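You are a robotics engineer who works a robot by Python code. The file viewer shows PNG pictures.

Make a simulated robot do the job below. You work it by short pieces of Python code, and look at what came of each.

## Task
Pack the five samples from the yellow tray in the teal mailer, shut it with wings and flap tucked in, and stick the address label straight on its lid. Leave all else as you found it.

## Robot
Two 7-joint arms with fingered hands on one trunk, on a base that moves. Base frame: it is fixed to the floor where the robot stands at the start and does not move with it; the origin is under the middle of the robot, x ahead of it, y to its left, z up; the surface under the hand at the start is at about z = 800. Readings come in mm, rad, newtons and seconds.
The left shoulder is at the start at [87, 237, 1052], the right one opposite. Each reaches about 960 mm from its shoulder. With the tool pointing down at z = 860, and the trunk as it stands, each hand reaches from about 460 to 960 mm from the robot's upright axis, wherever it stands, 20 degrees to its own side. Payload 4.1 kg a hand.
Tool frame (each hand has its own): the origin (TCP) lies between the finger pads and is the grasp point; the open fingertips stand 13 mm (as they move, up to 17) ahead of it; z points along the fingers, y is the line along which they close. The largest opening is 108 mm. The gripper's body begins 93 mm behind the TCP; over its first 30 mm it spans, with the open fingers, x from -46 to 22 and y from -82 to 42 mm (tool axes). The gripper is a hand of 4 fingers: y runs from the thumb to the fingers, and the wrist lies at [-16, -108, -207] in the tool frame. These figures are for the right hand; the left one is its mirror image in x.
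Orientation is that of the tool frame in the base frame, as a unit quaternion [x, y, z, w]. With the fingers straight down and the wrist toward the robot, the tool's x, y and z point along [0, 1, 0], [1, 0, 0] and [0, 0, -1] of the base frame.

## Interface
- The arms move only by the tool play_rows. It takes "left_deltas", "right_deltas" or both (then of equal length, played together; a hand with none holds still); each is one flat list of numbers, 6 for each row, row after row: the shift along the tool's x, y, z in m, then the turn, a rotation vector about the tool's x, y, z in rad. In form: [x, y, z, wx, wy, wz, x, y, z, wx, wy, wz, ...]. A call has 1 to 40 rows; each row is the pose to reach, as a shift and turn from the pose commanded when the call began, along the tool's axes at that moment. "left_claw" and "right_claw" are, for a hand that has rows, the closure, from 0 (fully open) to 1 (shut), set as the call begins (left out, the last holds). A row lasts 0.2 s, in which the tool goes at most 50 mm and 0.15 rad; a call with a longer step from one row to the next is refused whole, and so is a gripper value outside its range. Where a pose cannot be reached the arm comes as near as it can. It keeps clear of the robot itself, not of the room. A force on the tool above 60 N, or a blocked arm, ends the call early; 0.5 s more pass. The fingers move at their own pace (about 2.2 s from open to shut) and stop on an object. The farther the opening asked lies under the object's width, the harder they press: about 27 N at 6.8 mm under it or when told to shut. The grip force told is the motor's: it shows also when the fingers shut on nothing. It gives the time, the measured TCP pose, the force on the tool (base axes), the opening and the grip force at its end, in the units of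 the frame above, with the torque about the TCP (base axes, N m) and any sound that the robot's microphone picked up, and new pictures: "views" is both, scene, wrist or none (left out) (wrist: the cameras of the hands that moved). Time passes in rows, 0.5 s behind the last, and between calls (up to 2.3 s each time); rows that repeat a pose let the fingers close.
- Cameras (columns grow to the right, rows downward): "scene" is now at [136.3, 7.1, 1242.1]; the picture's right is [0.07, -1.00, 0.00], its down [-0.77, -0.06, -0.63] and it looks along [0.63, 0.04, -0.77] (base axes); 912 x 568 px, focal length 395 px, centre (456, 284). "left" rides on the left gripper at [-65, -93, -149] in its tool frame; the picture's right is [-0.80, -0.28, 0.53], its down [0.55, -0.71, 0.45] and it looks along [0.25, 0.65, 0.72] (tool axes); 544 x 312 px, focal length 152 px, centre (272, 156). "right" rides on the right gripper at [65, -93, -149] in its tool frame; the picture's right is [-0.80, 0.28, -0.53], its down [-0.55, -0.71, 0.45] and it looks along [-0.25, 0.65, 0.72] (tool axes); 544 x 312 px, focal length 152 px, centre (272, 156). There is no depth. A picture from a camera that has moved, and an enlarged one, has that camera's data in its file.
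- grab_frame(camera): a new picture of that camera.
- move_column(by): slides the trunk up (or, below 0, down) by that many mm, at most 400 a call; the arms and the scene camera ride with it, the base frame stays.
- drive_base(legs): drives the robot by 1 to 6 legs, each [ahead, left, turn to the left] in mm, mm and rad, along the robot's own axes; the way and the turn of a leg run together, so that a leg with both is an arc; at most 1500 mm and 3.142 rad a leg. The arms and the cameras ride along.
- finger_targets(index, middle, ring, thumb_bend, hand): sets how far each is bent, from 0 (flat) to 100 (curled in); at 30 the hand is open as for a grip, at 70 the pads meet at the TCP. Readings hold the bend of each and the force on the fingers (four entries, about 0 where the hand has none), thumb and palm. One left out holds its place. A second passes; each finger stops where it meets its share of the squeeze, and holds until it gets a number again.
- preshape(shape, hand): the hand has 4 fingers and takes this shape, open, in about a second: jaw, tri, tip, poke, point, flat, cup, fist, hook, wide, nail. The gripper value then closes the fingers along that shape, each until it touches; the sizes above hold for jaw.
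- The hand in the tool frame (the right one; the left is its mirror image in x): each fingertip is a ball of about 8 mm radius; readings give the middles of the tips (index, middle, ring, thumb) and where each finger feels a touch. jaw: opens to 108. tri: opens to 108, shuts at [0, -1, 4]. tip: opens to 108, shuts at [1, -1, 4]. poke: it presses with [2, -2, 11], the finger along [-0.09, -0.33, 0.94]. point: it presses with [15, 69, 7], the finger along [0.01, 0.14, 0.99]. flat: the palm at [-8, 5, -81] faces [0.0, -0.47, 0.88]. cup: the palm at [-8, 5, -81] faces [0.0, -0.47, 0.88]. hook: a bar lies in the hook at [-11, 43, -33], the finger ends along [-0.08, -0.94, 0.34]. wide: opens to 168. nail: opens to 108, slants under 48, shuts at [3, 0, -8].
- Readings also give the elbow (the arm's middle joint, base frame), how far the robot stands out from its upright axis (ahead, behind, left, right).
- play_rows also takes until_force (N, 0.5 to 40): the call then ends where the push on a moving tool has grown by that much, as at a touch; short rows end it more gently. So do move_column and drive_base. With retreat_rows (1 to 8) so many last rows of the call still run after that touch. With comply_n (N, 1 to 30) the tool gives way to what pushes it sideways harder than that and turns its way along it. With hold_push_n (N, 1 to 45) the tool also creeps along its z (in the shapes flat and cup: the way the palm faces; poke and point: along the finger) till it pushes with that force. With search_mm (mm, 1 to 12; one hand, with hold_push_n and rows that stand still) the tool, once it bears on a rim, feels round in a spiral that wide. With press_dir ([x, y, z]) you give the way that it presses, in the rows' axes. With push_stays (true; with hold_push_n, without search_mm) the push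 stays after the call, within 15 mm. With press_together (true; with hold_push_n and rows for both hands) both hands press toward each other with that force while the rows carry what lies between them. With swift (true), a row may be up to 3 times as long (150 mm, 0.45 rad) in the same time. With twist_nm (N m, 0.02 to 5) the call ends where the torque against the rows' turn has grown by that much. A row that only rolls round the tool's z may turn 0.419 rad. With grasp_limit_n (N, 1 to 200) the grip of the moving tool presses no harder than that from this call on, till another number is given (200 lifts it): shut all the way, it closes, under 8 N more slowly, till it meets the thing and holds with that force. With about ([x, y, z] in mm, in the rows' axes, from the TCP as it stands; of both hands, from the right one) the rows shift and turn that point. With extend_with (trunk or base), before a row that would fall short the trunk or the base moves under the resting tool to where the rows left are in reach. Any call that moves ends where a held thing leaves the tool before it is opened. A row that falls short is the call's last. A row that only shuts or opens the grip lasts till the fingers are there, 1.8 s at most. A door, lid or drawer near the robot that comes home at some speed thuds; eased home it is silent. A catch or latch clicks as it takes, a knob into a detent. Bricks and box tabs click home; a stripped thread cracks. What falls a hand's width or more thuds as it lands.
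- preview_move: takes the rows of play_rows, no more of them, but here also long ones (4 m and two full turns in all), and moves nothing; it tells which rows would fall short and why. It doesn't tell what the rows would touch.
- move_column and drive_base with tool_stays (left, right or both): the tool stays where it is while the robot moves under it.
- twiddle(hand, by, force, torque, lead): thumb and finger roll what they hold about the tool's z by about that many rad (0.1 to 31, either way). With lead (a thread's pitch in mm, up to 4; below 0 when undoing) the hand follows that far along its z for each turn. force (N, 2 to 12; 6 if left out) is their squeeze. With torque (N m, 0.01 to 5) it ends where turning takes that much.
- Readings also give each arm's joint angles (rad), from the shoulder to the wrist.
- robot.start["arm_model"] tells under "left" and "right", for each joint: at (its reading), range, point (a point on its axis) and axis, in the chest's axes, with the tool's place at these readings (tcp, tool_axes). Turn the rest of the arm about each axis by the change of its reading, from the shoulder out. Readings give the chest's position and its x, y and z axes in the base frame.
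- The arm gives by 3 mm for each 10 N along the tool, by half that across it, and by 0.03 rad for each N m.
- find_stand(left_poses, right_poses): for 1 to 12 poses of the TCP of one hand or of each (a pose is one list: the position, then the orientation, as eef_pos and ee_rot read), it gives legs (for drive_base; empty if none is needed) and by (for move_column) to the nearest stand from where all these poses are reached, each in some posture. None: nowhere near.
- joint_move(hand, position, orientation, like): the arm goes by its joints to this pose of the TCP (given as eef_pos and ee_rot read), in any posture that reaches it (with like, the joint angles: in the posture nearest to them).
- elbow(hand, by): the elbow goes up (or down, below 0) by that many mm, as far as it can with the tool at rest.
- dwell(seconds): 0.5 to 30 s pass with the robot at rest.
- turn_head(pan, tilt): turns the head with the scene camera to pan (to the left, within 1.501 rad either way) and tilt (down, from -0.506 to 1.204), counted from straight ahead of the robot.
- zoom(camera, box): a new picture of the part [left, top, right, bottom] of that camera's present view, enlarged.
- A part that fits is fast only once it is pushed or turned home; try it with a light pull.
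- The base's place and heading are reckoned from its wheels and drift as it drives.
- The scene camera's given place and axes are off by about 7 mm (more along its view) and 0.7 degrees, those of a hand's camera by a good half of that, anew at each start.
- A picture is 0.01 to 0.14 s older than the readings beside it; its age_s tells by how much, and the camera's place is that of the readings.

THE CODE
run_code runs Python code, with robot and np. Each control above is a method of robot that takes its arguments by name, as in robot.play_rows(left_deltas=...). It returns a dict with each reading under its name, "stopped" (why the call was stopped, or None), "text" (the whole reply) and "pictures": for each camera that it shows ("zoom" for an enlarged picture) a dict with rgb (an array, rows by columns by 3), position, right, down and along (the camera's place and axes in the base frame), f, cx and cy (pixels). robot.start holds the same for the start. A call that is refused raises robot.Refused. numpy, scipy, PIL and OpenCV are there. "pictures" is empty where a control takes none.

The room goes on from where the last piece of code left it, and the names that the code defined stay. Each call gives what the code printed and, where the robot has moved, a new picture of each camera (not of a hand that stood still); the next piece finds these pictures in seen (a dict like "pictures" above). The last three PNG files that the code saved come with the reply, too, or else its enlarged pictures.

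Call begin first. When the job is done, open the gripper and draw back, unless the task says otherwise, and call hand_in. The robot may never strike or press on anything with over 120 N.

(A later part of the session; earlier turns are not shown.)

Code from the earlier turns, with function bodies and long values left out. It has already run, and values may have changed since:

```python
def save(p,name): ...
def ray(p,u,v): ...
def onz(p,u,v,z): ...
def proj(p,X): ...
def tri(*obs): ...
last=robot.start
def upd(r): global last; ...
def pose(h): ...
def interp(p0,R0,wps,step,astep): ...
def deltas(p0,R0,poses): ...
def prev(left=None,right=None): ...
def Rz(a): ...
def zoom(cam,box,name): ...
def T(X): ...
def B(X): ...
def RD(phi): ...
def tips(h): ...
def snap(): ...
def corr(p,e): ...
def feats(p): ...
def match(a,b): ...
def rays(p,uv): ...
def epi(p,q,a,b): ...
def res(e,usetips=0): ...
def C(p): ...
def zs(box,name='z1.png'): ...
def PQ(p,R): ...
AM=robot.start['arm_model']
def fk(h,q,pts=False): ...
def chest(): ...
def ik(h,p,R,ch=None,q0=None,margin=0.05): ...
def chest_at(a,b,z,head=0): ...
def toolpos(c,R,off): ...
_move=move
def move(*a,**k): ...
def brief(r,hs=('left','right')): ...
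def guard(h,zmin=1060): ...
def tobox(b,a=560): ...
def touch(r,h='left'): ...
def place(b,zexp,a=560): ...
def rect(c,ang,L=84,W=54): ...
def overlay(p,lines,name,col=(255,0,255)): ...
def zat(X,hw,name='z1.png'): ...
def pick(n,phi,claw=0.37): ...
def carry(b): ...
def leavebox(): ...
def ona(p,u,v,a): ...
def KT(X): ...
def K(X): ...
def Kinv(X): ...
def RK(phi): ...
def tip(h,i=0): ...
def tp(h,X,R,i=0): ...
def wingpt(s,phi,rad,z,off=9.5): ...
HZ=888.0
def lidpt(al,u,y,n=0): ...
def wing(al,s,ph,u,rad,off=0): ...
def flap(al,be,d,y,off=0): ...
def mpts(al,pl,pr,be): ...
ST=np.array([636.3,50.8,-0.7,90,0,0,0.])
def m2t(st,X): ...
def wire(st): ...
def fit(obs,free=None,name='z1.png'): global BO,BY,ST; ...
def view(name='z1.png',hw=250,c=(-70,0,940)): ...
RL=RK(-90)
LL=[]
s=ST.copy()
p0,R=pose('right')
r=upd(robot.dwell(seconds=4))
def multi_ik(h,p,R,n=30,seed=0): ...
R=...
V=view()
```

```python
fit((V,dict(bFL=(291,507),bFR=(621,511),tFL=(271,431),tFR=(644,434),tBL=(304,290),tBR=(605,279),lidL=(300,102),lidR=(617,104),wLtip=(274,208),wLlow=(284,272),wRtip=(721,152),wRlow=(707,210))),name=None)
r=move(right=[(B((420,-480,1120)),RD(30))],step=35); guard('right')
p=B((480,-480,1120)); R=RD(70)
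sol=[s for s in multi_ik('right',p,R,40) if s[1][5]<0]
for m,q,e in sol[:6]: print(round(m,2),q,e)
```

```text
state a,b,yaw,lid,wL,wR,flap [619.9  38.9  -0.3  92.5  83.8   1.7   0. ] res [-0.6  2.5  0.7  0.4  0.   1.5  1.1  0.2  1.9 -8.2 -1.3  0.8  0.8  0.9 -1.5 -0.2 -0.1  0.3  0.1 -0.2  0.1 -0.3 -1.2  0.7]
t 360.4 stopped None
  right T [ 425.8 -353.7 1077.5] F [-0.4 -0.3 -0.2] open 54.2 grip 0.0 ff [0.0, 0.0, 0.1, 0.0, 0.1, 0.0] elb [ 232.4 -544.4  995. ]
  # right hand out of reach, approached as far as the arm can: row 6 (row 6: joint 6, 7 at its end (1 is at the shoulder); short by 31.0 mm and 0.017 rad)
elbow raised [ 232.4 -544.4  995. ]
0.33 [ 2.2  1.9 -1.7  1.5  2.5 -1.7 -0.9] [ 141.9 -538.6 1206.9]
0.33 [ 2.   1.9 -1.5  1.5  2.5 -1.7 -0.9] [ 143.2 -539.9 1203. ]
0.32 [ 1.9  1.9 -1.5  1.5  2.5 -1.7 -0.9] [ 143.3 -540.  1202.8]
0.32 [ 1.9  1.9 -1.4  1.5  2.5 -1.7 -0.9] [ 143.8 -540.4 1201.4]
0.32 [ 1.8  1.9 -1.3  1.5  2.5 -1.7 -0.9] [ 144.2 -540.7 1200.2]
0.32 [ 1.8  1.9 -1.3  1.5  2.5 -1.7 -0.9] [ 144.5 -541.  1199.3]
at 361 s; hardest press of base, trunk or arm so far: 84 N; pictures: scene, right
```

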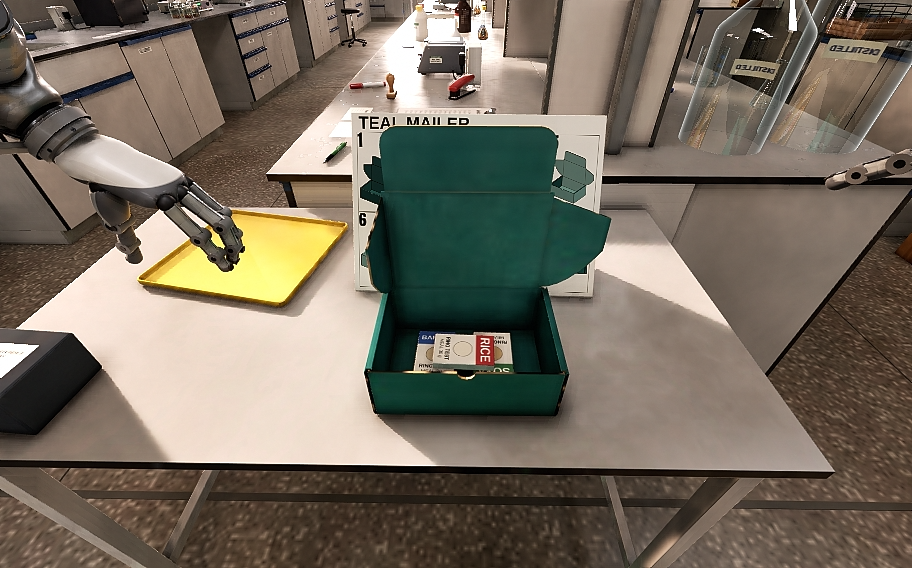

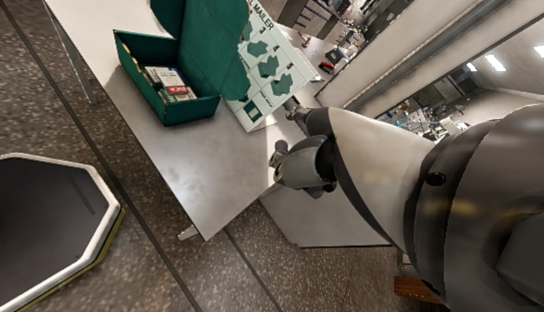

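```python
prev(right=[(B((420,-380,1080)),RD(-5)),(B((380,-480,1100)),RD(-25))])
r=move(right=[(B((420,-380,1080)),RD(-5)),(B((380,-480,1100)),RD(-25))],step=35); print(r['right_joint angles'])
q1=sol[4][1]; q0=np.array(last['right_joint angles']); c,A=chest()
for t in np.linspace(0,1,7):
    pp,RRm=fk('right',q0+(q1-q0)*t); print(T(A@pp+c),T(A@(pp+RRm@np.array([13,105,-27]))+c))
```

```text
every row is in reach
right fingertips at the last pose, as now bent (base frame): [[274.0, -645.0, 1127.0], [177.0, -581.0, 1155.0], [164.0, -591.0, 1168.0], [224.0, -597.0, 1129.0]]
t 363.9 stopped None
  right T [ 376.5 -479.  1101.1] F [ 0.8 -0.2 -1. ] open 54.2 grip 0.1 ff [0.0, 0.0, 0.0, 0.1, 0.0, 0.0] elb [  64.5 -569.8 1078.2]
[-0.363, 1.559, 1.258, 1.908, -1.667, 1.904, -2.578]
[ 374.3 -480.1 1101.4] [ 474.7 -512.9 1129.1]
[ 424.2 -285.8 1216.8] [ 526.7 -303.  1250.2]
[ 432.4 -257.6 1436.3] [ 540.4 -273.6 1433.2]
[ 539.7 -409.9 1555. ] [ 632.2 -389.8 1500.6]
[ 662.1 -565.3 1441.5] [ 715.7 -490.7 1382.5]
[ 641.5 -576.3 1220.1] [ 670.7 -472.3 1204.4]
[ 481.5 -479.7 1118.3] [ 505.2 -376.6 1145.4]
at 364 s; hardest press of base, trunk or arm so far: 84 N; pictures: scene, right
```

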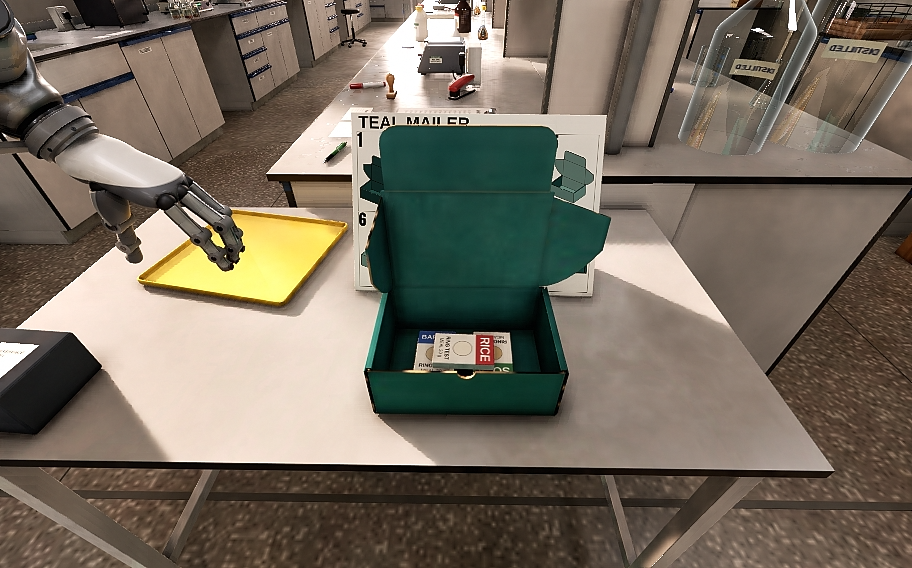

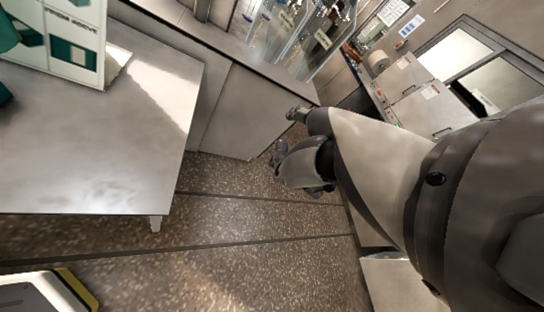

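```python
def jmove(h,p,R,like):
    r=upd(robot.joint_move(hand=h,position=[float(x) for x in p],orientation=[float(x) for x in R.as_quat()],like=[float(x) for x in like])); brief(r,[h]); print(r[h+'_joint angles']); return r
r=jmove('right',p,R,q1)
```

```text
t 371.5 stopped None
  right T [ 480.1 -480.5 1120. ] F [0.7 0.1 0.3] open 54.2 grip 0.0 ff [0.0, 0.0, 0.0, 0.1, 0.0, 0.0] elb [ 143.7 -542.5 1195.7]
[1.518, 1.873, -1.012, 1.536, 2.466, -1.709, -0.915]
at 372 s; hardest press of base, trunk or arm so far: 84 N; pictures: scene, right
```

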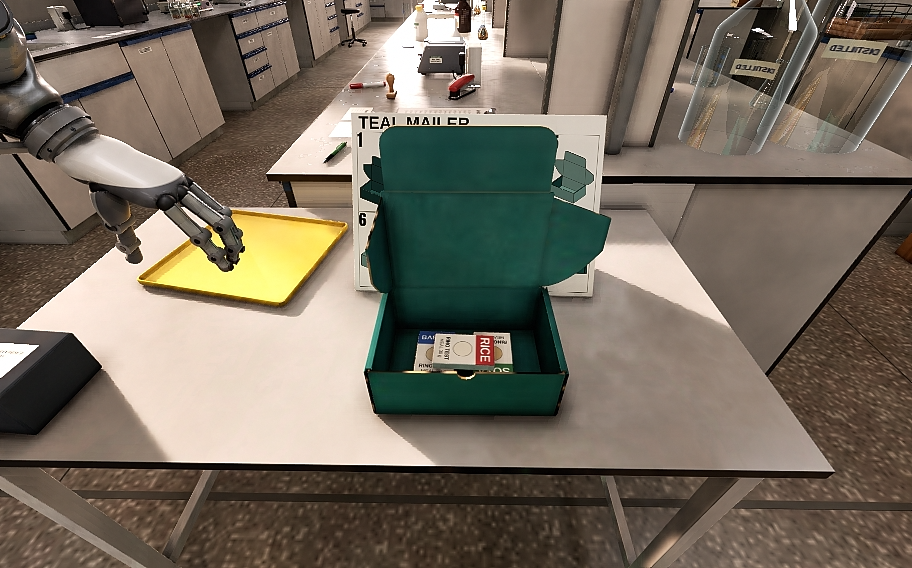

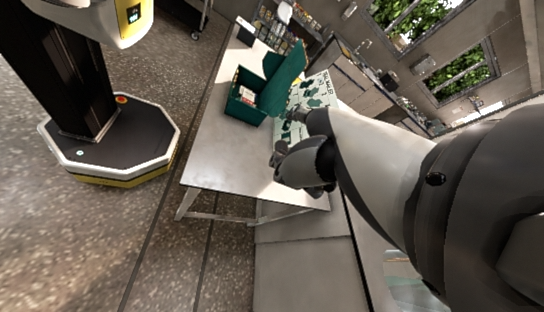

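```python
RH=RK(-6.7)
w=[(K((-150,330,990)),RK(-50)),(K((-190,180,990)),RK(-20)),(K((-185,0,980)),RH),(K((-153,0,950)),RH)]
prev(left=w+[(K((-153,0,868)),RH)])
r=move(left=w,step=30,left_claw=0.68); guard('left')
r=move(left=[(K((-153,0,915)),RH)],step=12); guard('left')
r=move(left=[(K((-153,0,868)),RH)],step=5,until_force=3); print(Kinv(pose('left')[0])); assert not r['stopped']
r=move(left=[(None,None)],hold=6,left_claw=1.0,grasp_limit_n=20); touch(r,'left')
r=move(left=[(None,None)],hold=8,hold_push_n=7,push_stays=True); touch(r,'left')
V=view(hw=200,c=(-40,-60,940)); overlay(V,wire(ST),'z1.png')
```

```text
left hand would fall short: row 2, 3, 4, 5 (row 2: joint 2, 4 at its end (1 is at the shoulder); short by 88.0 mm and 0.297 rad; another posture of the arm reaches the last pose; with extend_with the robot looks for a place from which the rows are in reach)
left fingertips at the last pose, as now bent (base frame): [[504.0, -158.0, 865.0], [513.0, -142.0, 864.0], [522.0, -126.0, 868.0], [402.0, -89.0, 867.0]]
t 377.1 stopped None
  left T [456.7 302.8 992.1] F [ 0.6  0.  -0.2] open 35.5 grip 0.1 ff [0.1, 0.0, 0.0, 0.1, 0.0, 0.0] elb [ 106.9  499.4 1371.3]
  # left hand out of reach, approached as far as the arm can: row 10 (row 10: joint 2, 4 at its end (1 is at the shoulder); short by 10.0 mm and 0.035 rad)
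t 378.1 stopped None
  left T [458.3 302.4 992.1] F [-0.4 -0.7 -0.6] open 35.5 grip 0.1 ff [0.0, 0.0, 0.1, 0.0, 0.1, 0.1] elb [ 111.9  498.5 1372.7]
  # left hand out of reach, approached as far as the arm can: row 1 (row 1: joint 2, 4 at its end (1 is at the shoulder); short by 10.0 mm and 0.017 rad)
Traceback (most recent call last):
  File "code58", line 7, in <module>
    r=move(left=[(K((-153,0,868)),RH)],step=5,until_force=3); print(Kinv(pose('left')[0])); assert not r['stopped']
  File "code19", line 4, in move
    r=_move(*a,**k)
  File "code4", line 37, in move
    r=upd(robot.play_rows(**a,**kw)); i+=40
          ~~~~~~~~~~~~~~~^^^^^^^^^^
Refused: row 1 steps farther than a row can; nothing moved
at 379 s; hardest press of base, trunk or arm so far: 84 N; pictures: scene, left
```

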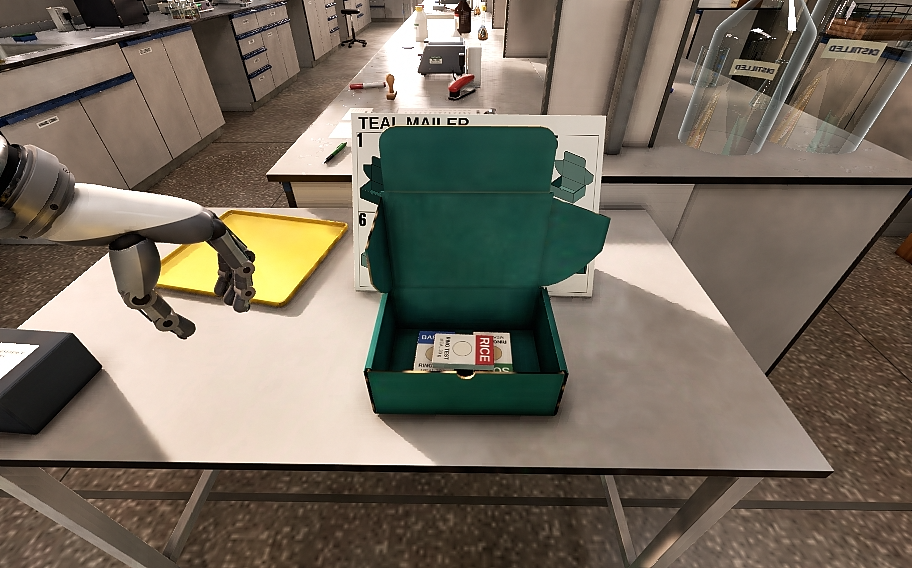

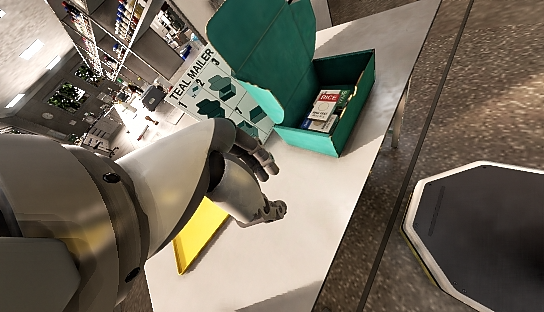

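```python
def move(left=None,right=None,check=True,**k):
    if check:
        a={}
        for h,w in (('left',left),('right',right)):
            if w is not None: a[h]=interp(*pose(h),w,60,0.25)
        n=max(len(v) for v in a.values())
        if n<=40:
            aa={h+'_deltas':deltas(*pose(h),v+[v[-1]]*(n-len(v))) for h,v in a.items()}
            t=robot.preview_move(**aa)['text']
            if 'fall short' in t: raise RuntimeError(t)
    r=_move(left=left,right=right,**k)
    if r['stopped'] and 'as much as was asked' not in r['stopped']: raise RuntimeError(r['stopped'])
    if 'out of reach' in r['text']: raise RuntimeError('out of reach')
    return r
r=upd(robot.drive_base(legs=[[-80,-10,0]])); brief(r); print(T(chest()[0]),r['left_joint angles'])
upd(robot.dwell(seconds=0.5))
V=view(hw=220); overlay(V,wire(ST),'z1.png')
w=[(K((-190,180,980)),RK(-30)),(K((-185,0,970)),RH),(K((-153,0,950)),RH)]
prev(left=w+[(K((-153,0,868)),RH)])
```

```text
t 380.7 stopped None
  left T [378.8 288.5 990.1] F [0.1 0.  0.7] open 35.5 grip 0.0 ff [0.1, 0.0, 0.1, 0.1, 0.1, 0.0] elb [  35.2  487.  1369.9]
  right T [ 401.6 -488.2 1119. ] F [ 0.3  0.3 -0.1] open 54.2 grip 0.0 ff [0.0, 0.1, 0.1, 0.0, 0.0, 0.0] elb [  66.4 -547.  1196.7]
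[ -52.3   41.5 1046.4] [0.049, 2.559, 0.157, 2.51, 2.293, -0.3, 0.19]
left hand would fall short: row 2, 3, 4 (row 2: joint 1, 2 at its end (1 is at the shoulder); short by 95.0 mm and 0.227 rad; another posture of the arm reaches the last pose; with extend_with the robot looks for a place from which the rows are in reach)
left fingertips at the last pose, as now bent (base frame): [[473.0, -141.0, 865.0], [481.0, -125.0, 865.0], [489.0, -108.0, 868.0], [432.0, -109.0, 865.0]]
at 381 s; hardest press of base, trunk or arm so far: 84 N; pictures: scene, right, left, z1.png
```

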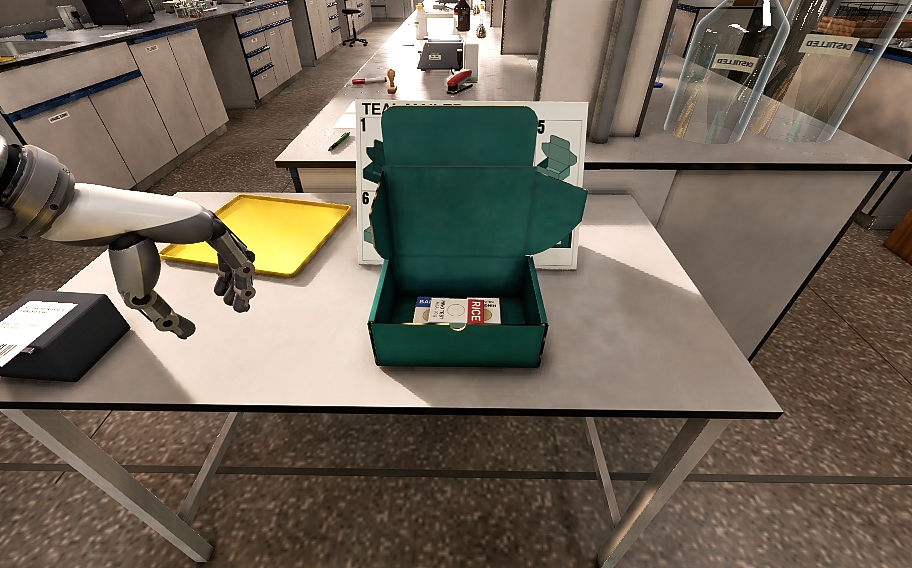

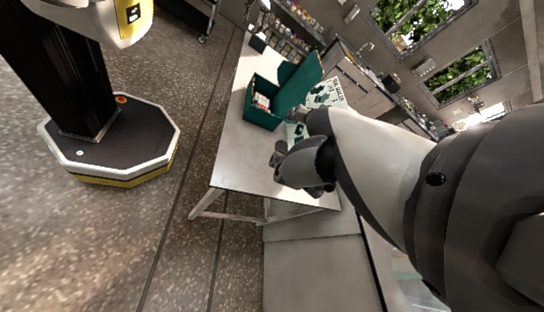

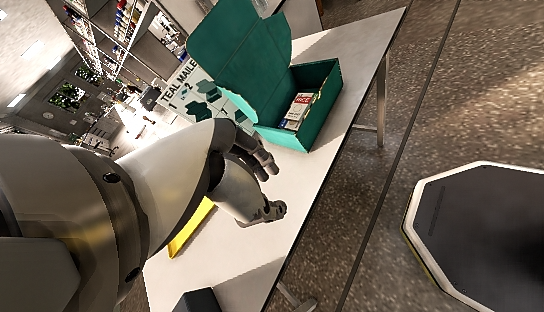

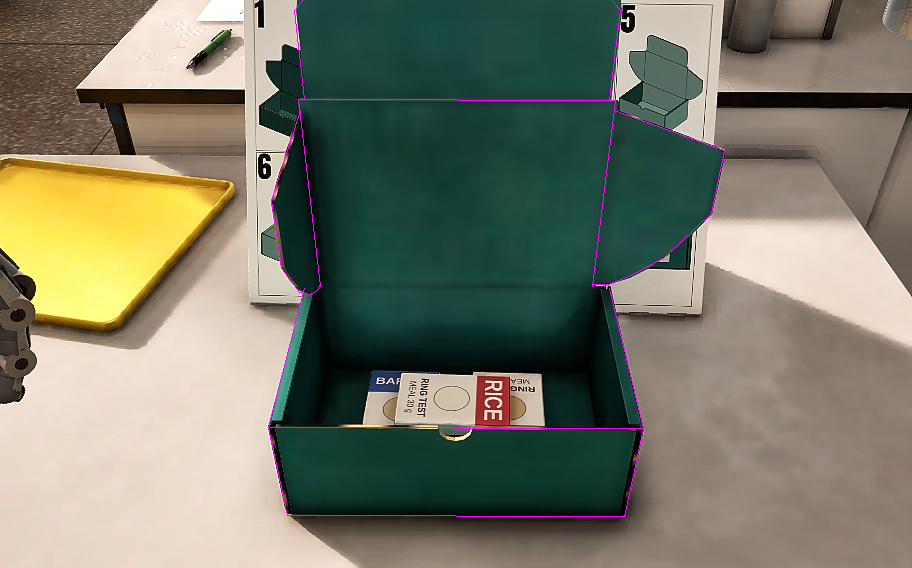

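```python
for X,R in [(K((-153,0,868)),RH),(B((430,330,1030)),RD(-25))]:
    for m,q,e in multi_ik('left',X,R,30)[:6]: print(round(m,2),q,e)
    print()
```

```text
0.51 [ 2.2  0.7 -2.   2.  -1.9  0.9 -1.3] [ 342.6  312.9 1299.6]
0.51 [ 2.1  0.7 -1.9  2.  -1.9  1.  -1.4] [ 351.   327.1 1283.9]
0.51 [ 2.1  0.7 -1.9  2.  -1.9  1.  -1.4] [ 354.4  332.7 1276.8]
0.51 [ 2.   0.7 -1.8  2.  -1.9  1.  -1.4] [ 358.4  339.4 1267.9]
0.51 [ 2.   0.7 -1.7  2.  -1.9  1.1 -1.4] [ 367.9  355.3 1243.5]
0.51 [ 2.   0.7 -1.7  2.  -1.9  1.1 -1.4] [ 369.4  357.7 1239.2]

0.16 [ 1.6  1.7 -1.3  2.1 -1.3  1.1 -2.8] [ 110.9  628.2 1194.1]
0.15 [ 1.7  1.7 -1.3  2.1 -1.3  1.1 -2.8] [ 108.9  627.1 1198.5]
0.15 [ 1.7  1.7 -1.3  2.1 -1.3  1.1 -2.8] [ 108.9  627.  1198.6]
0.15 [ 1.8  1.8 -1.4  2.1 -1.3  1.  -2.9] [ 107.2  626.  1202.4]
0.15 [ 1.8  1.8 -1.5  2.1 -1.3  1.  -2.9] [ 106.1  625.3 1205. ]
0.14 [ 1.8  1.8 -1.5  2.1 -1.3  1.  -2.9] [ 105.1  624.6 1207.3]
at 381 s; hardest press of base, trunk or arm so far: 84 N; pictures: none, as the robot has not moved
```

```python
r=move(left=[(B((430,400,1060)),None)],step=30); print(r['left_joint angles'])
q,e=ik('left',B((470,380,1060)),RD(-30),q0=[1.7,1.6,-1.3,2.0,1.84,-1.1,0.3]); print(q,e)
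r=jmove('left',B((470,380,1060)),RD(-30),q)
w=[(K((-180,180,1000)),RK(-25)),(K((-180,0,975)),RH),(K((-153,0,950)),RH)]
prev(left=w+[(K((-153,0,868)),RH)])
```

```text
t 382.7 stopped None
  left T [ 431.7  402.2 1058.9] F [0.4 0.7 0.3] open 35.5 grip 0.1 ff [0.0, 0.1, 0.0, 0.0, 0.0, 0.0] elb [  30.4  595.9 1275.5]
[0.122, 2.185, 0.197, 2.128, 2.313, -0.862, -0.063]
[ 1.7  1.8 -1.3  2.2  1.8 -1.1  0.4] 0.000500837122614903
t 385.9 stopped None
  left T [ 469.1  380.2 1060.1] F [-0.1  0.3 -0.1] open 35.5 grip 0.0 ff [0.0, 0.0, 0.1, 0.1, 0.0, 0.0] elb [ 102.8  633.3 1196.4]
[1.616, 1.772, -1.161, 2.229, 1.848, -1.096, 0.377]
every row is in reach
left fingertips at the last pose, as now bent (base frame): [[472.0, -142.0, 865.0], [480.0, -126.0, 865.0], [488.0, -110.0, 868.0], [431.0, -110.0, 866.0]]
at 386 s; hardest press of base, trunk or arm so far: 84 N; pictures: scene, left
```

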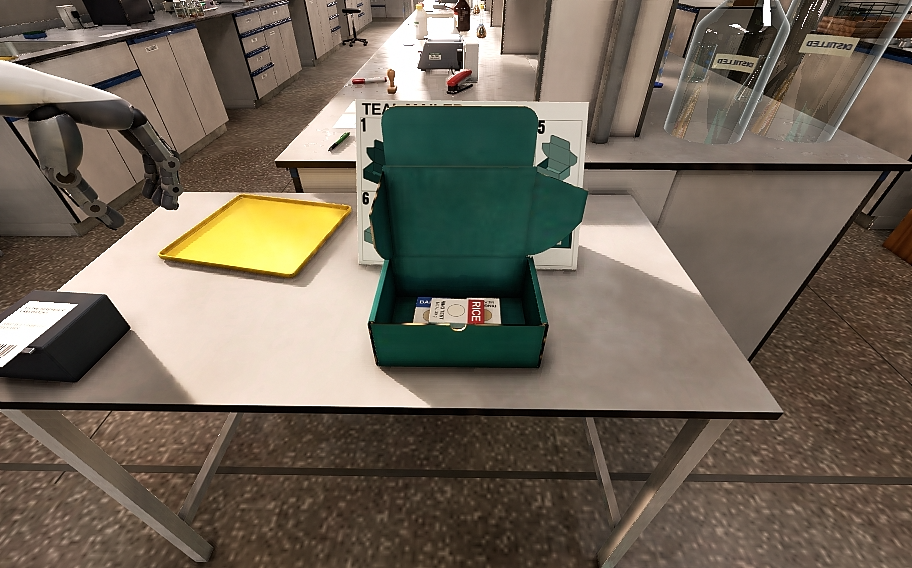

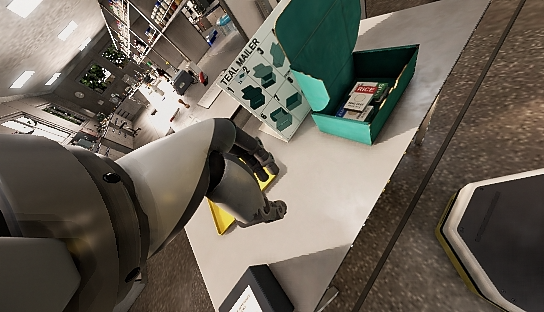

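```python
r=move(left=w,step=30); guard('left')
r=move(left=[(K((-153,0,915)),RH)],step=12); guard('left'); print(Kinv(pose('left')[0]))
r=move(left=[(K((-153,0,868)),RH)],step=5,until_force=3); print(Kinv(pose('left')[0])); assert not r['stopped']
r=move(left=[(None,None)],hold=6,left_claw=1.0,grasp_limit_n=20); touch(r,'left')
r=move(left=[(None,None)],hold=8,hold_push_n=7,push_stays=True); touch(r,'left')
V=view(hw=170,c=(-40,-60,940)); overlay(V,wire(ST),'z1.png')
```

```text
t 389.7 stopped None
  left T [467.9  38.6 950.6] F [ 1.1  0.7 -0.1] open 35.5 grip 0.0 ff [0.0, 0.0, 0.0, 0.0, 0.0, 0.1] elb [ 393.7  409.2 1109.3]
t 390.6 stopped None
  left T [466.5  39.4 915.1] F [ 0.  -0.1 -1.2] open 35.5 grip 0.1 ff [0.0, 0.0, 0.1, 0.1, 0.0, 0.0] elb [ 396.1  412.1 1083.8]
[-153.5   -0.3  915.1]
t 393.0 stopped None
  left T [467.   40.5 868. ] F [0.  0.8 0.3] open 35.5 grip 0.0 ff [0.0, 0.0, 0.0, 0.0, 0.1, 0.1] elb [ 394.3  414.4 1050. ]
[-153.     0.9  868. ]
t 396.1 stopped None
  left T [467.1  40.6 867.9] F [0.6 0.6 0.5] open 0.0 grip 20.5 ff [13.8, 2.9, 2.1, 0.0, 18.4, 0.1] elb [ 394.3  414.4 1050. ]
   ['left_touch: [[-8.2, -0.4, 5.6], [10.5, -3.3, 3.2], [27.3, -5.4, 0.3], [0.3, -3.6, 2.6]]'] 0.0 [13.8, 2.9, 2.1, 0.0, 18.4, 0.1]
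t 398.4 stopped None
  left T [466.8  40.4 867.7] F [-2.2 -1.3  6.1] open 0.0 grip 20.5 ff [14.6, 8.7, 4.2, 0.0, 20.8, 0.0] elb [ 394.4  410.7 1046.7]
   ['left_touch: [[-0.4, -0.6, 4.8], [7.6, 1.0, 3.9], [26.7, -4.4, 0.5], [-0.2, -5.0, 3.4]]'] 0.0 [14.6, 8.7, 4.2, 0.0, 20.8, 0.0]
at 398 s; hardest press of base, trunk or arm so far: 84 N; pictures: scene, left, z1.png
```

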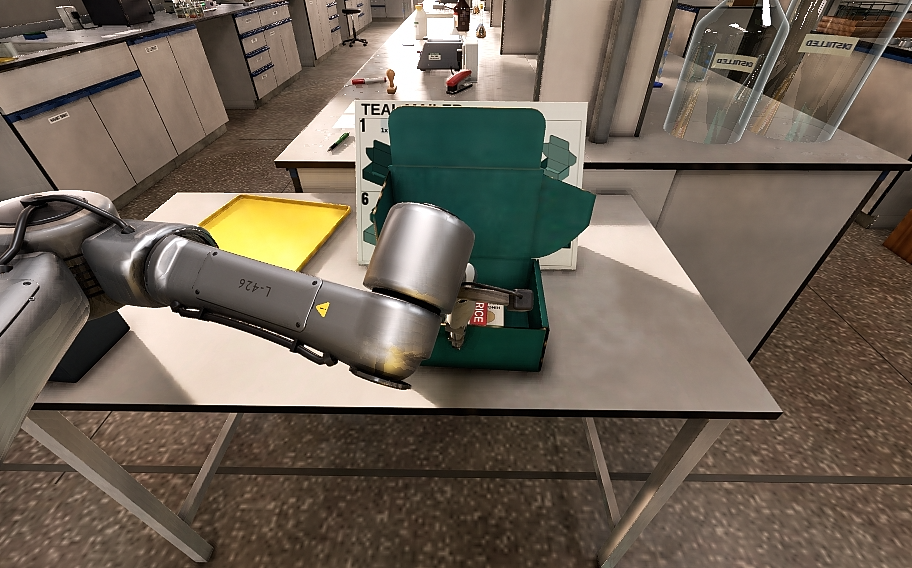

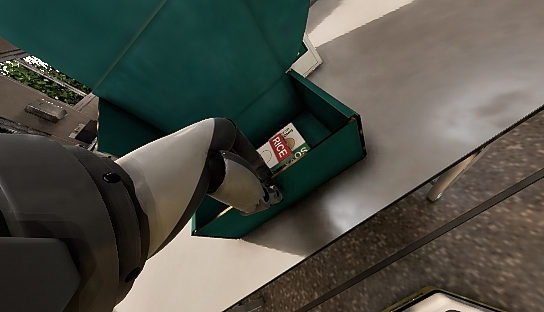

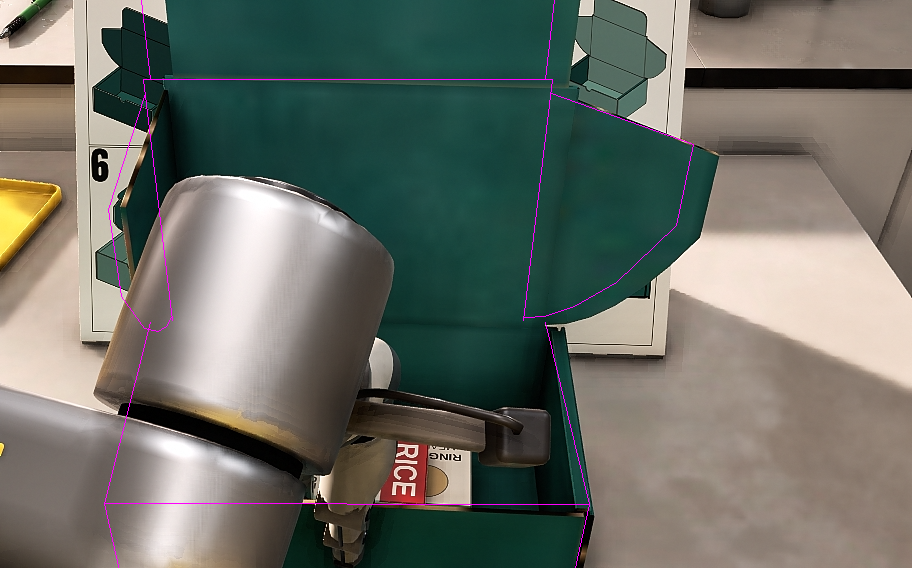

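```python
S=C(seen['scene'])
fit([(V,dict(tFR=(594,514),tBR=(565,327),lidL=(163,76),lidR=(577,86),wRtip=(719,155),wRlow=(700,236),wLtip=(121,199))),(S,dict(bFR=(541,371)))],name=None)
RR=RK(90); AL=ST[3]
r=move(right=[tp('right',(-60,-300,1030),RR)],step=30); guard('right',1120)
r=move(right=[tp('right',(32,-240,975),RR),tp('right',wing(AL,-1,0,80,62,25),RR)],step=25); guard('right',1100); print(tip('right'))
r=move(right=[tp('right',wing(al,-1,f,80,62,9.5),RR) for al,f in ((92,0),(90,12),(88,25),(87,45))],step=5,until_force=8); print(tip('right')); touch(r,'right')
s=ST.copy(); s[3]=87; s[5]=45
V=view(hw=170,c=(-40,-60,940)); overlay(V,wire(s),'z1.png')
```

```text
state a,b,yaw,lid,wL,wR,flap [620.   28.3  -3.5  92.7  82.5   3.    0. ] res [ 0.8 -0.1 -0.6  1.3  1.8 -0.9 -0.9 -1.2 -0.1 -0.4 -0.1  0.4 -0.1  1.4 -0.9 -0. ]
t 401.3 stopped None
  right T [ 551.5 -372.4 1002.7] F [-1.2 -0.  -0.5] open 54.2 grip 0.0 ff [0.0, 0.0, 0.0, 0.0, 0.0, 0.1] elb [ 221.2 -516.3 1151.8]
t 403.4 stopped None
  right T [ 643.2 -249.7  940.3] F [0.1 0.4 0.1] open 54.2 grip 0.0 ff [0.0, 0.0, 0.0, 0.0, 0.0, 0.0] elb [ 315.8 -447.1 1118.9]
[  28.3 -170.8  966.5]
t 407.3 stopped None
  right T [ 573.9 -232.   940.8] F [ 2.4 -0.8  1.2] open 51.8 grip 1.0 ff [2.6, 0.0, 0.0, 0.1, 0.0, 0.1] elb [ 273.  -488.8 1130.5]
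[ -45.9 -161.5  964.7]
   ['right_touch: [[21.0, 110.4, -21.9], -, -, -]'] 51.8 [2.6, 0.0, 0.0, 0.1, 0.0, 0.1]
at 407 s; hardest press of base, trunk or arm so far: 84 N; pictures: scene, right, z1.png
```

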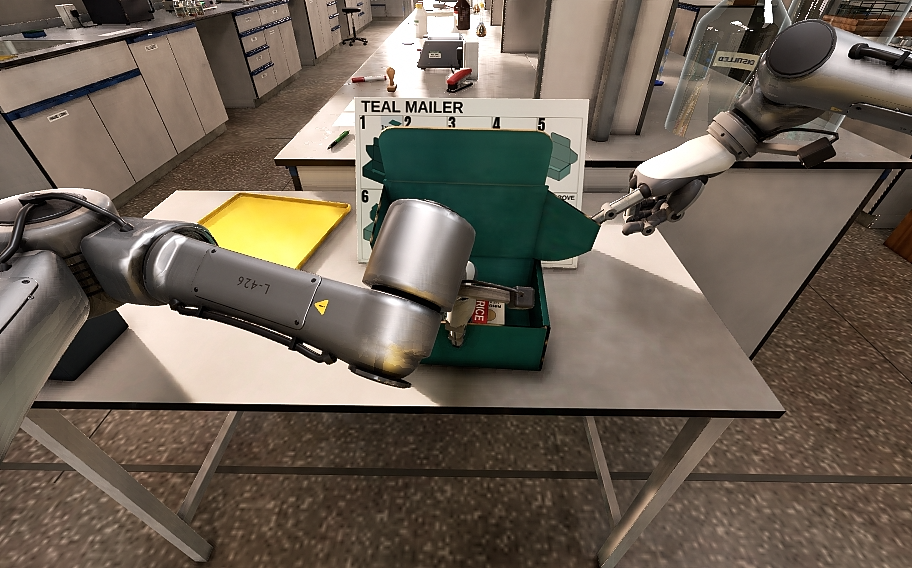

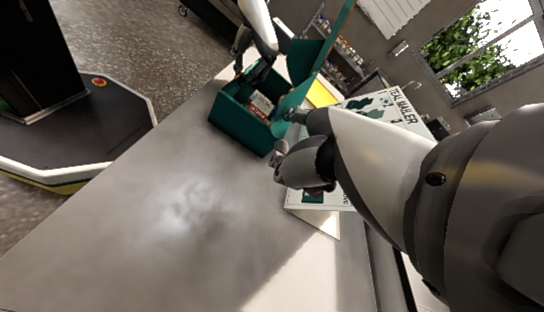

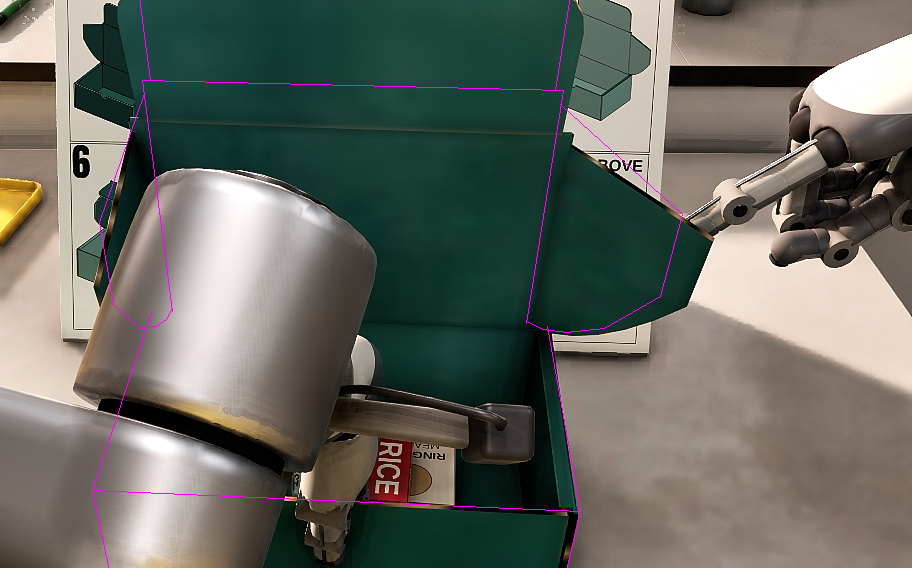

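```python
fit([(V,dict(tFR=(579,511),lidL=(131,118),lidR=(573,133),wRtip=(713,239),wRlow=(689,303)))],name='z2.png')
def wingcoord(X,al,s):
    a=np.radians(al); d=np.array(X)-[0,0,HZ]; u=-d[0]*np.cos(a)+d[2]*np.sin(a); n=d[0]*np.sin(a)+d[2]*np.cos(a); y=s*d[1]-107.3
    rr=np.hypot(n,y); return u,np.sqrt(rr**2-9.5**2),np.degrees(np.arctan2(-n,y)+np.arcsin(9.5/rr))
print(wingcoord(tip('right'),ST[3],-1))
```

```text
state a,b,yaw,lid,wL,wR,flap [621.2  26.6  -4.3  73.4  82.5  24.2   0. ] res [ 0.   0.4  1.2  0.5 -0.8  0.   0.4 -0.  -0.9 -0.2]
(np.float64(86.34682880911538), np.float64(56.58421404039921), np.float64(31.20050422437732))
at 407 s; hardest press of base, trunk or arm so far: 84 N; pictures: z2.png
```

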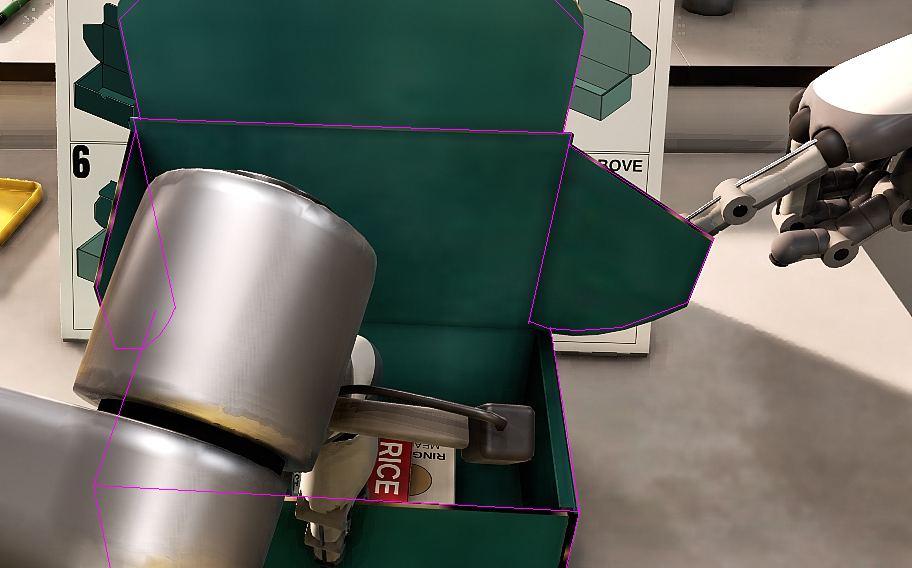

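```python
r=move(right=[tp('right',wing(al,-1,f,u,rad,9.5),RR) for al,f,u,rad in ((75,30,74,66),(75,42,74,66),(77,55,74,66),(80,70,76,65))],step=4,until_force=8); print(tip('right')); touch(r,'right')
s=ST.copy(); s[3]=80; s[5]=70
V=view(hw=170,c=(-40,-60,940)); overlay(V,wire(s),'z1.png')
```

```text
t 411.2 stopped None
  right T [ 550.8 -207.7  929.9] F [ 0.1 -0.7  0.2] open 56.5 grip 0.7 ff [1.2, 0.0, 0.1, 0.0, 0.0, 0.1] elb [ 263.8 -492.7 1132.6]
[ -73.4 -133.8  958.6]
   ['right_touch: [[25.0, 114.1, -29.4], -, -, -]'] 56.5 [1.2, 0.0, 0.1, 0.0, 0.0, 0.1]
at 412 s; hardest press of base, trunk or arm so far: 84 N; pictures: scene, right, z1.png
```

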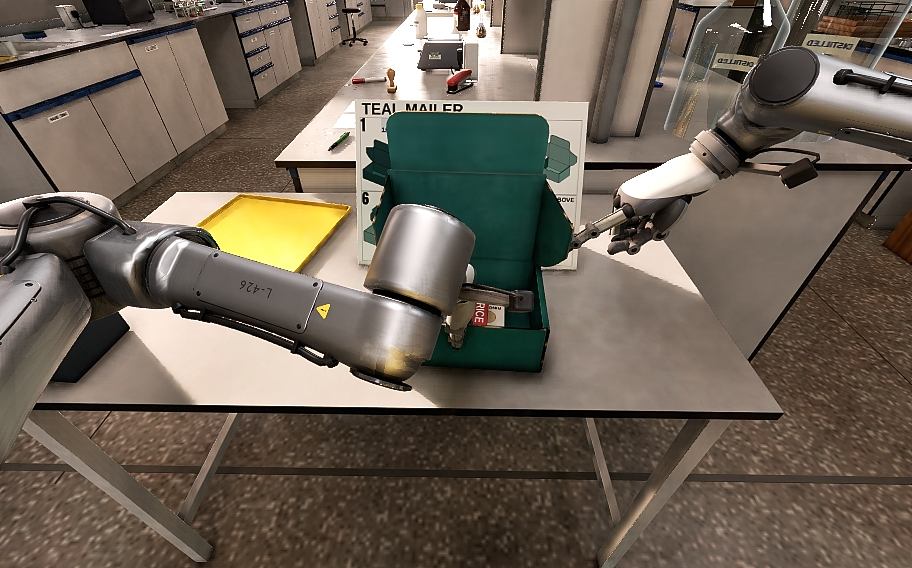

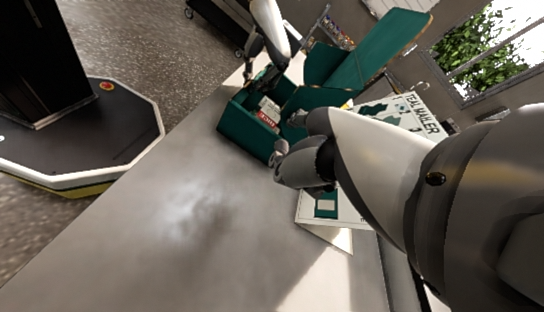

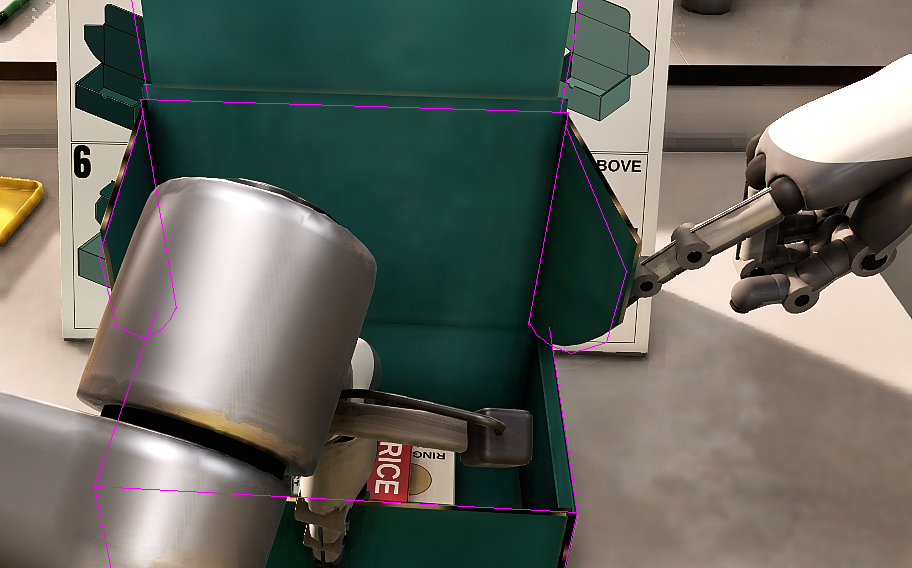

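```python
r=move(right=[tp('right',wing(al,-1,f,u,rad,9.5),RR) for al,f,u,rad in ((86,68,80,63),(87,80,82,62),(88,95,82,62),(90,110,82,62),(91,120,82,62),(91,126,82,62))],step=5,until_force=8); print(tip('right'),wingcoord(tip('right'),91,-1)); touch(r,'right')
s=ST.copy(); s[3]=91; s[5]=126
V=view(hw=170,c=(-40,-60,940)); overlay(V,wire(s),'z2.png')
r=move(right=[tp('right',wing(91,-1,f,82,62,9.5),RR) for f in (110,90,70,50)],step=8); touch(r,'right')
r=upd(robot.dwell(seconds=2))
V=view(hw=170,c=(-40,-60,940))
overlay(V,[[KT(wing(91,-1,f,u,80)) for u in (115.5,66)] for f in (70,80,90,100)],'z1.png')
```

```text
t 416.0 stopped None
  right T [ 573.4 -154.8  941.6] F [-0.6 -1.7  0.1] open 51.6 grip 0.5 ff [1.3, 0.0, 0.0, 0.0, 0.0, 0.1] elb [ 297.9 -461.5 1133.1]
[-55.1 -84.3 964.5] (np.float64(75.55583829021415), np.float64(60.16726779421814), np.float64(121.20715654809666))
   ['right_touch: [[15.7, 109.0, -22.2], -, -, -]'] 51.6 [1.3, 0.0, 0.0, 0.0, 0.0, 0.1]
t 418.8 stopped None
  right T [ 582.8 -225.1  948.4] F [-1.2  0.9  0.4] open 54.1 grip 0.1 ff [0.0, 0.0, 0.0, 0.1, 0.1, 0.0] elb [ 280.8 -478.7 1136.6]
   [] 54.1 [0.0, 0.0, 0.0, 0.1, 0.1, 0.0]
at 421 s; hardest press of base, trunk or arm so far: 84 N; pictures: scene, right, z2.png, z1.png
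```

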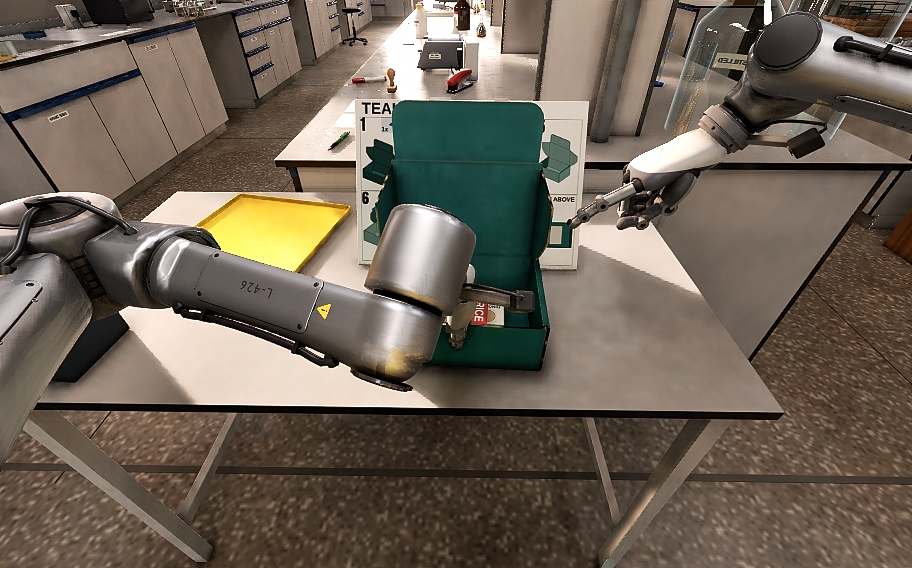

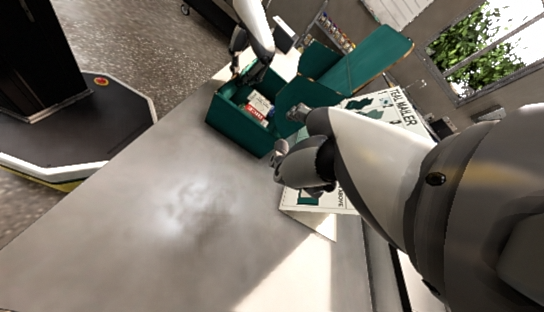

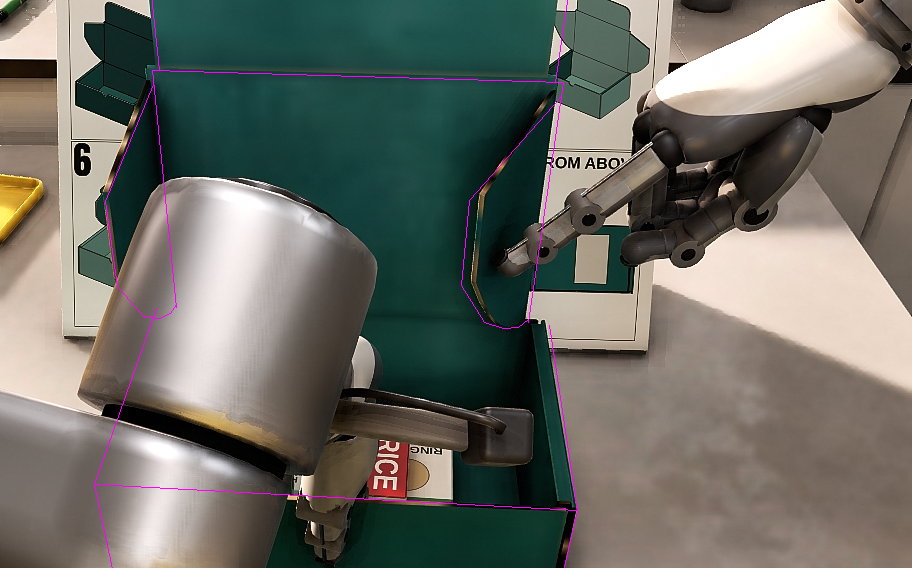

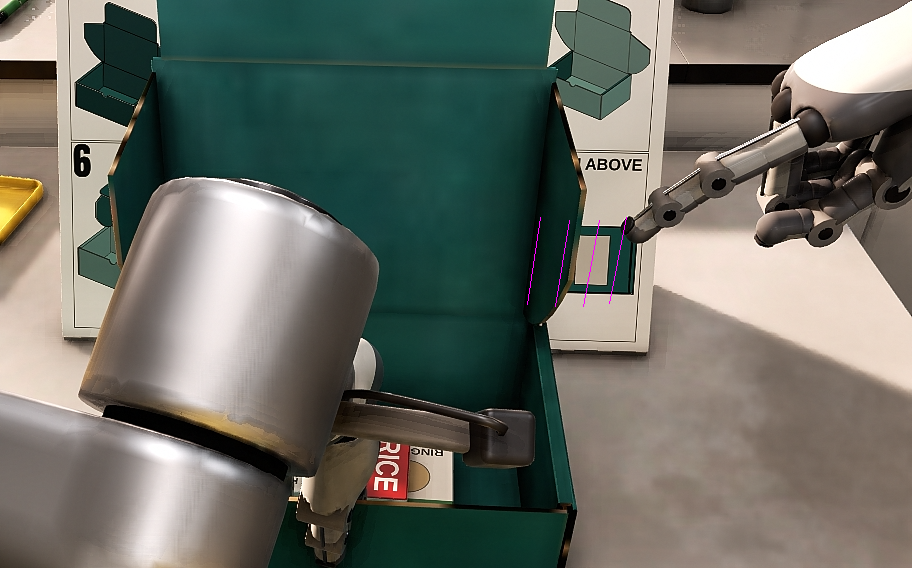

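```python
r=move(right=[tp('right',(-40,-230,1020),RR)],step=25)
r=move(left=[(None,None)],hold=5,hold_push_n=1)
p0,R=pose('left')
r=move(left=[(p0+B((0,4,0.5)),Rz(np.radians(4))*R)],step=1,astep=0.015)
p0,R=pose('left')
r=move(left=[(p0,R)],hold=5,left_claw=0.68)
r=move(left=[(p0+[0,0,85],R)],step=12)
r=move(left=[(K((-230,170,1000)),RK(-20))],step=30); guard('left',1100)
r=upd(robot.preshape(shape='point',hand='left')); r=upd(robot.finger_targets(index=0,hand='left'))
r=upd(robot.dwell(seconds=4)); print(r['left_fingertips'])
V=view(hw=220,c=(-70,0,960))
```

```text
t 422.1 stopped None
  right T [ 571.1 -305.1  992.2] F [-0.6 -0.1 -0.3] open 54.1 grip 0.0 ff [0.0, 0.1, 0.0, 0.0, 0.1, 0.1] elb [ 246.8 -499.  1151.3]
t 423.8 stopped None
  left T [466.3  42.3 864.4] F [0.  0.8 1.3] open 0.0 grip 20.2 ff [14.5, 3.9, 1.7, 0.0, 20.2, 0.0] elb [ 394.2  410.4 1044.4]
t 425.3 stopped None
  left T [466.6  45.  864.9] F [-0.1 -1.2  0.5] open 0.0 grip 20.3 ff [9.2, 5.3, 3.3, 0.1, 18.1, 0.0] elb [ 399.   404.4 1046.7]
t 427.8 stopped None
  left T [466.7  44.9 865.1] F [-0.5  0.2 -0.4] open 33.2 grip 0.0 ff [0.0, 0.0, 0.0, 0.0, 0.0, 0.1] elb [ 399.   404.4 1046.7]
t 429.9 stopped None
  left T [466.4  44.4 951. ] F [0.2 0.1 0.2] open 33.2 grip 0.1 ff [0.1, 0.1, 0.0, 0.2, 0.0, 0.1] elb [ 391.   407.3 1122.6]
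Traceback (most recent call last):
  File "code67", line 9, in <module>
    r=move(left=[(K((-230,170,1000)),RK(-20))],step=30); guard('left',1100)
  File "code59", line 11, in move
    if 'fall short' in t: raise RuntimeError(t)
                          ^^^^^^^^^^^^^^^^^^^^^
RuntimeError: left hand would fall short: row 2, 3, 4 (row 2: joint 4, 6 at its end (1 is at the shoulder); short by 8.0 mm and 0.017 rad; another posture of the arm reaches the last pose; with extend_with the robot looks for a place from which the rows are in reach)
left fingertips at the last pose, as now bent (base frame): [[466.0, 40.0, 993.0], [478.0, 52.0, 994.0], [491.0, 65.0, 998.0], [437.0, 83.0, 994.0]]
at 430 s; hardest press of base, trunk or arm so far: 84 N; pictures: scene, right, left
```

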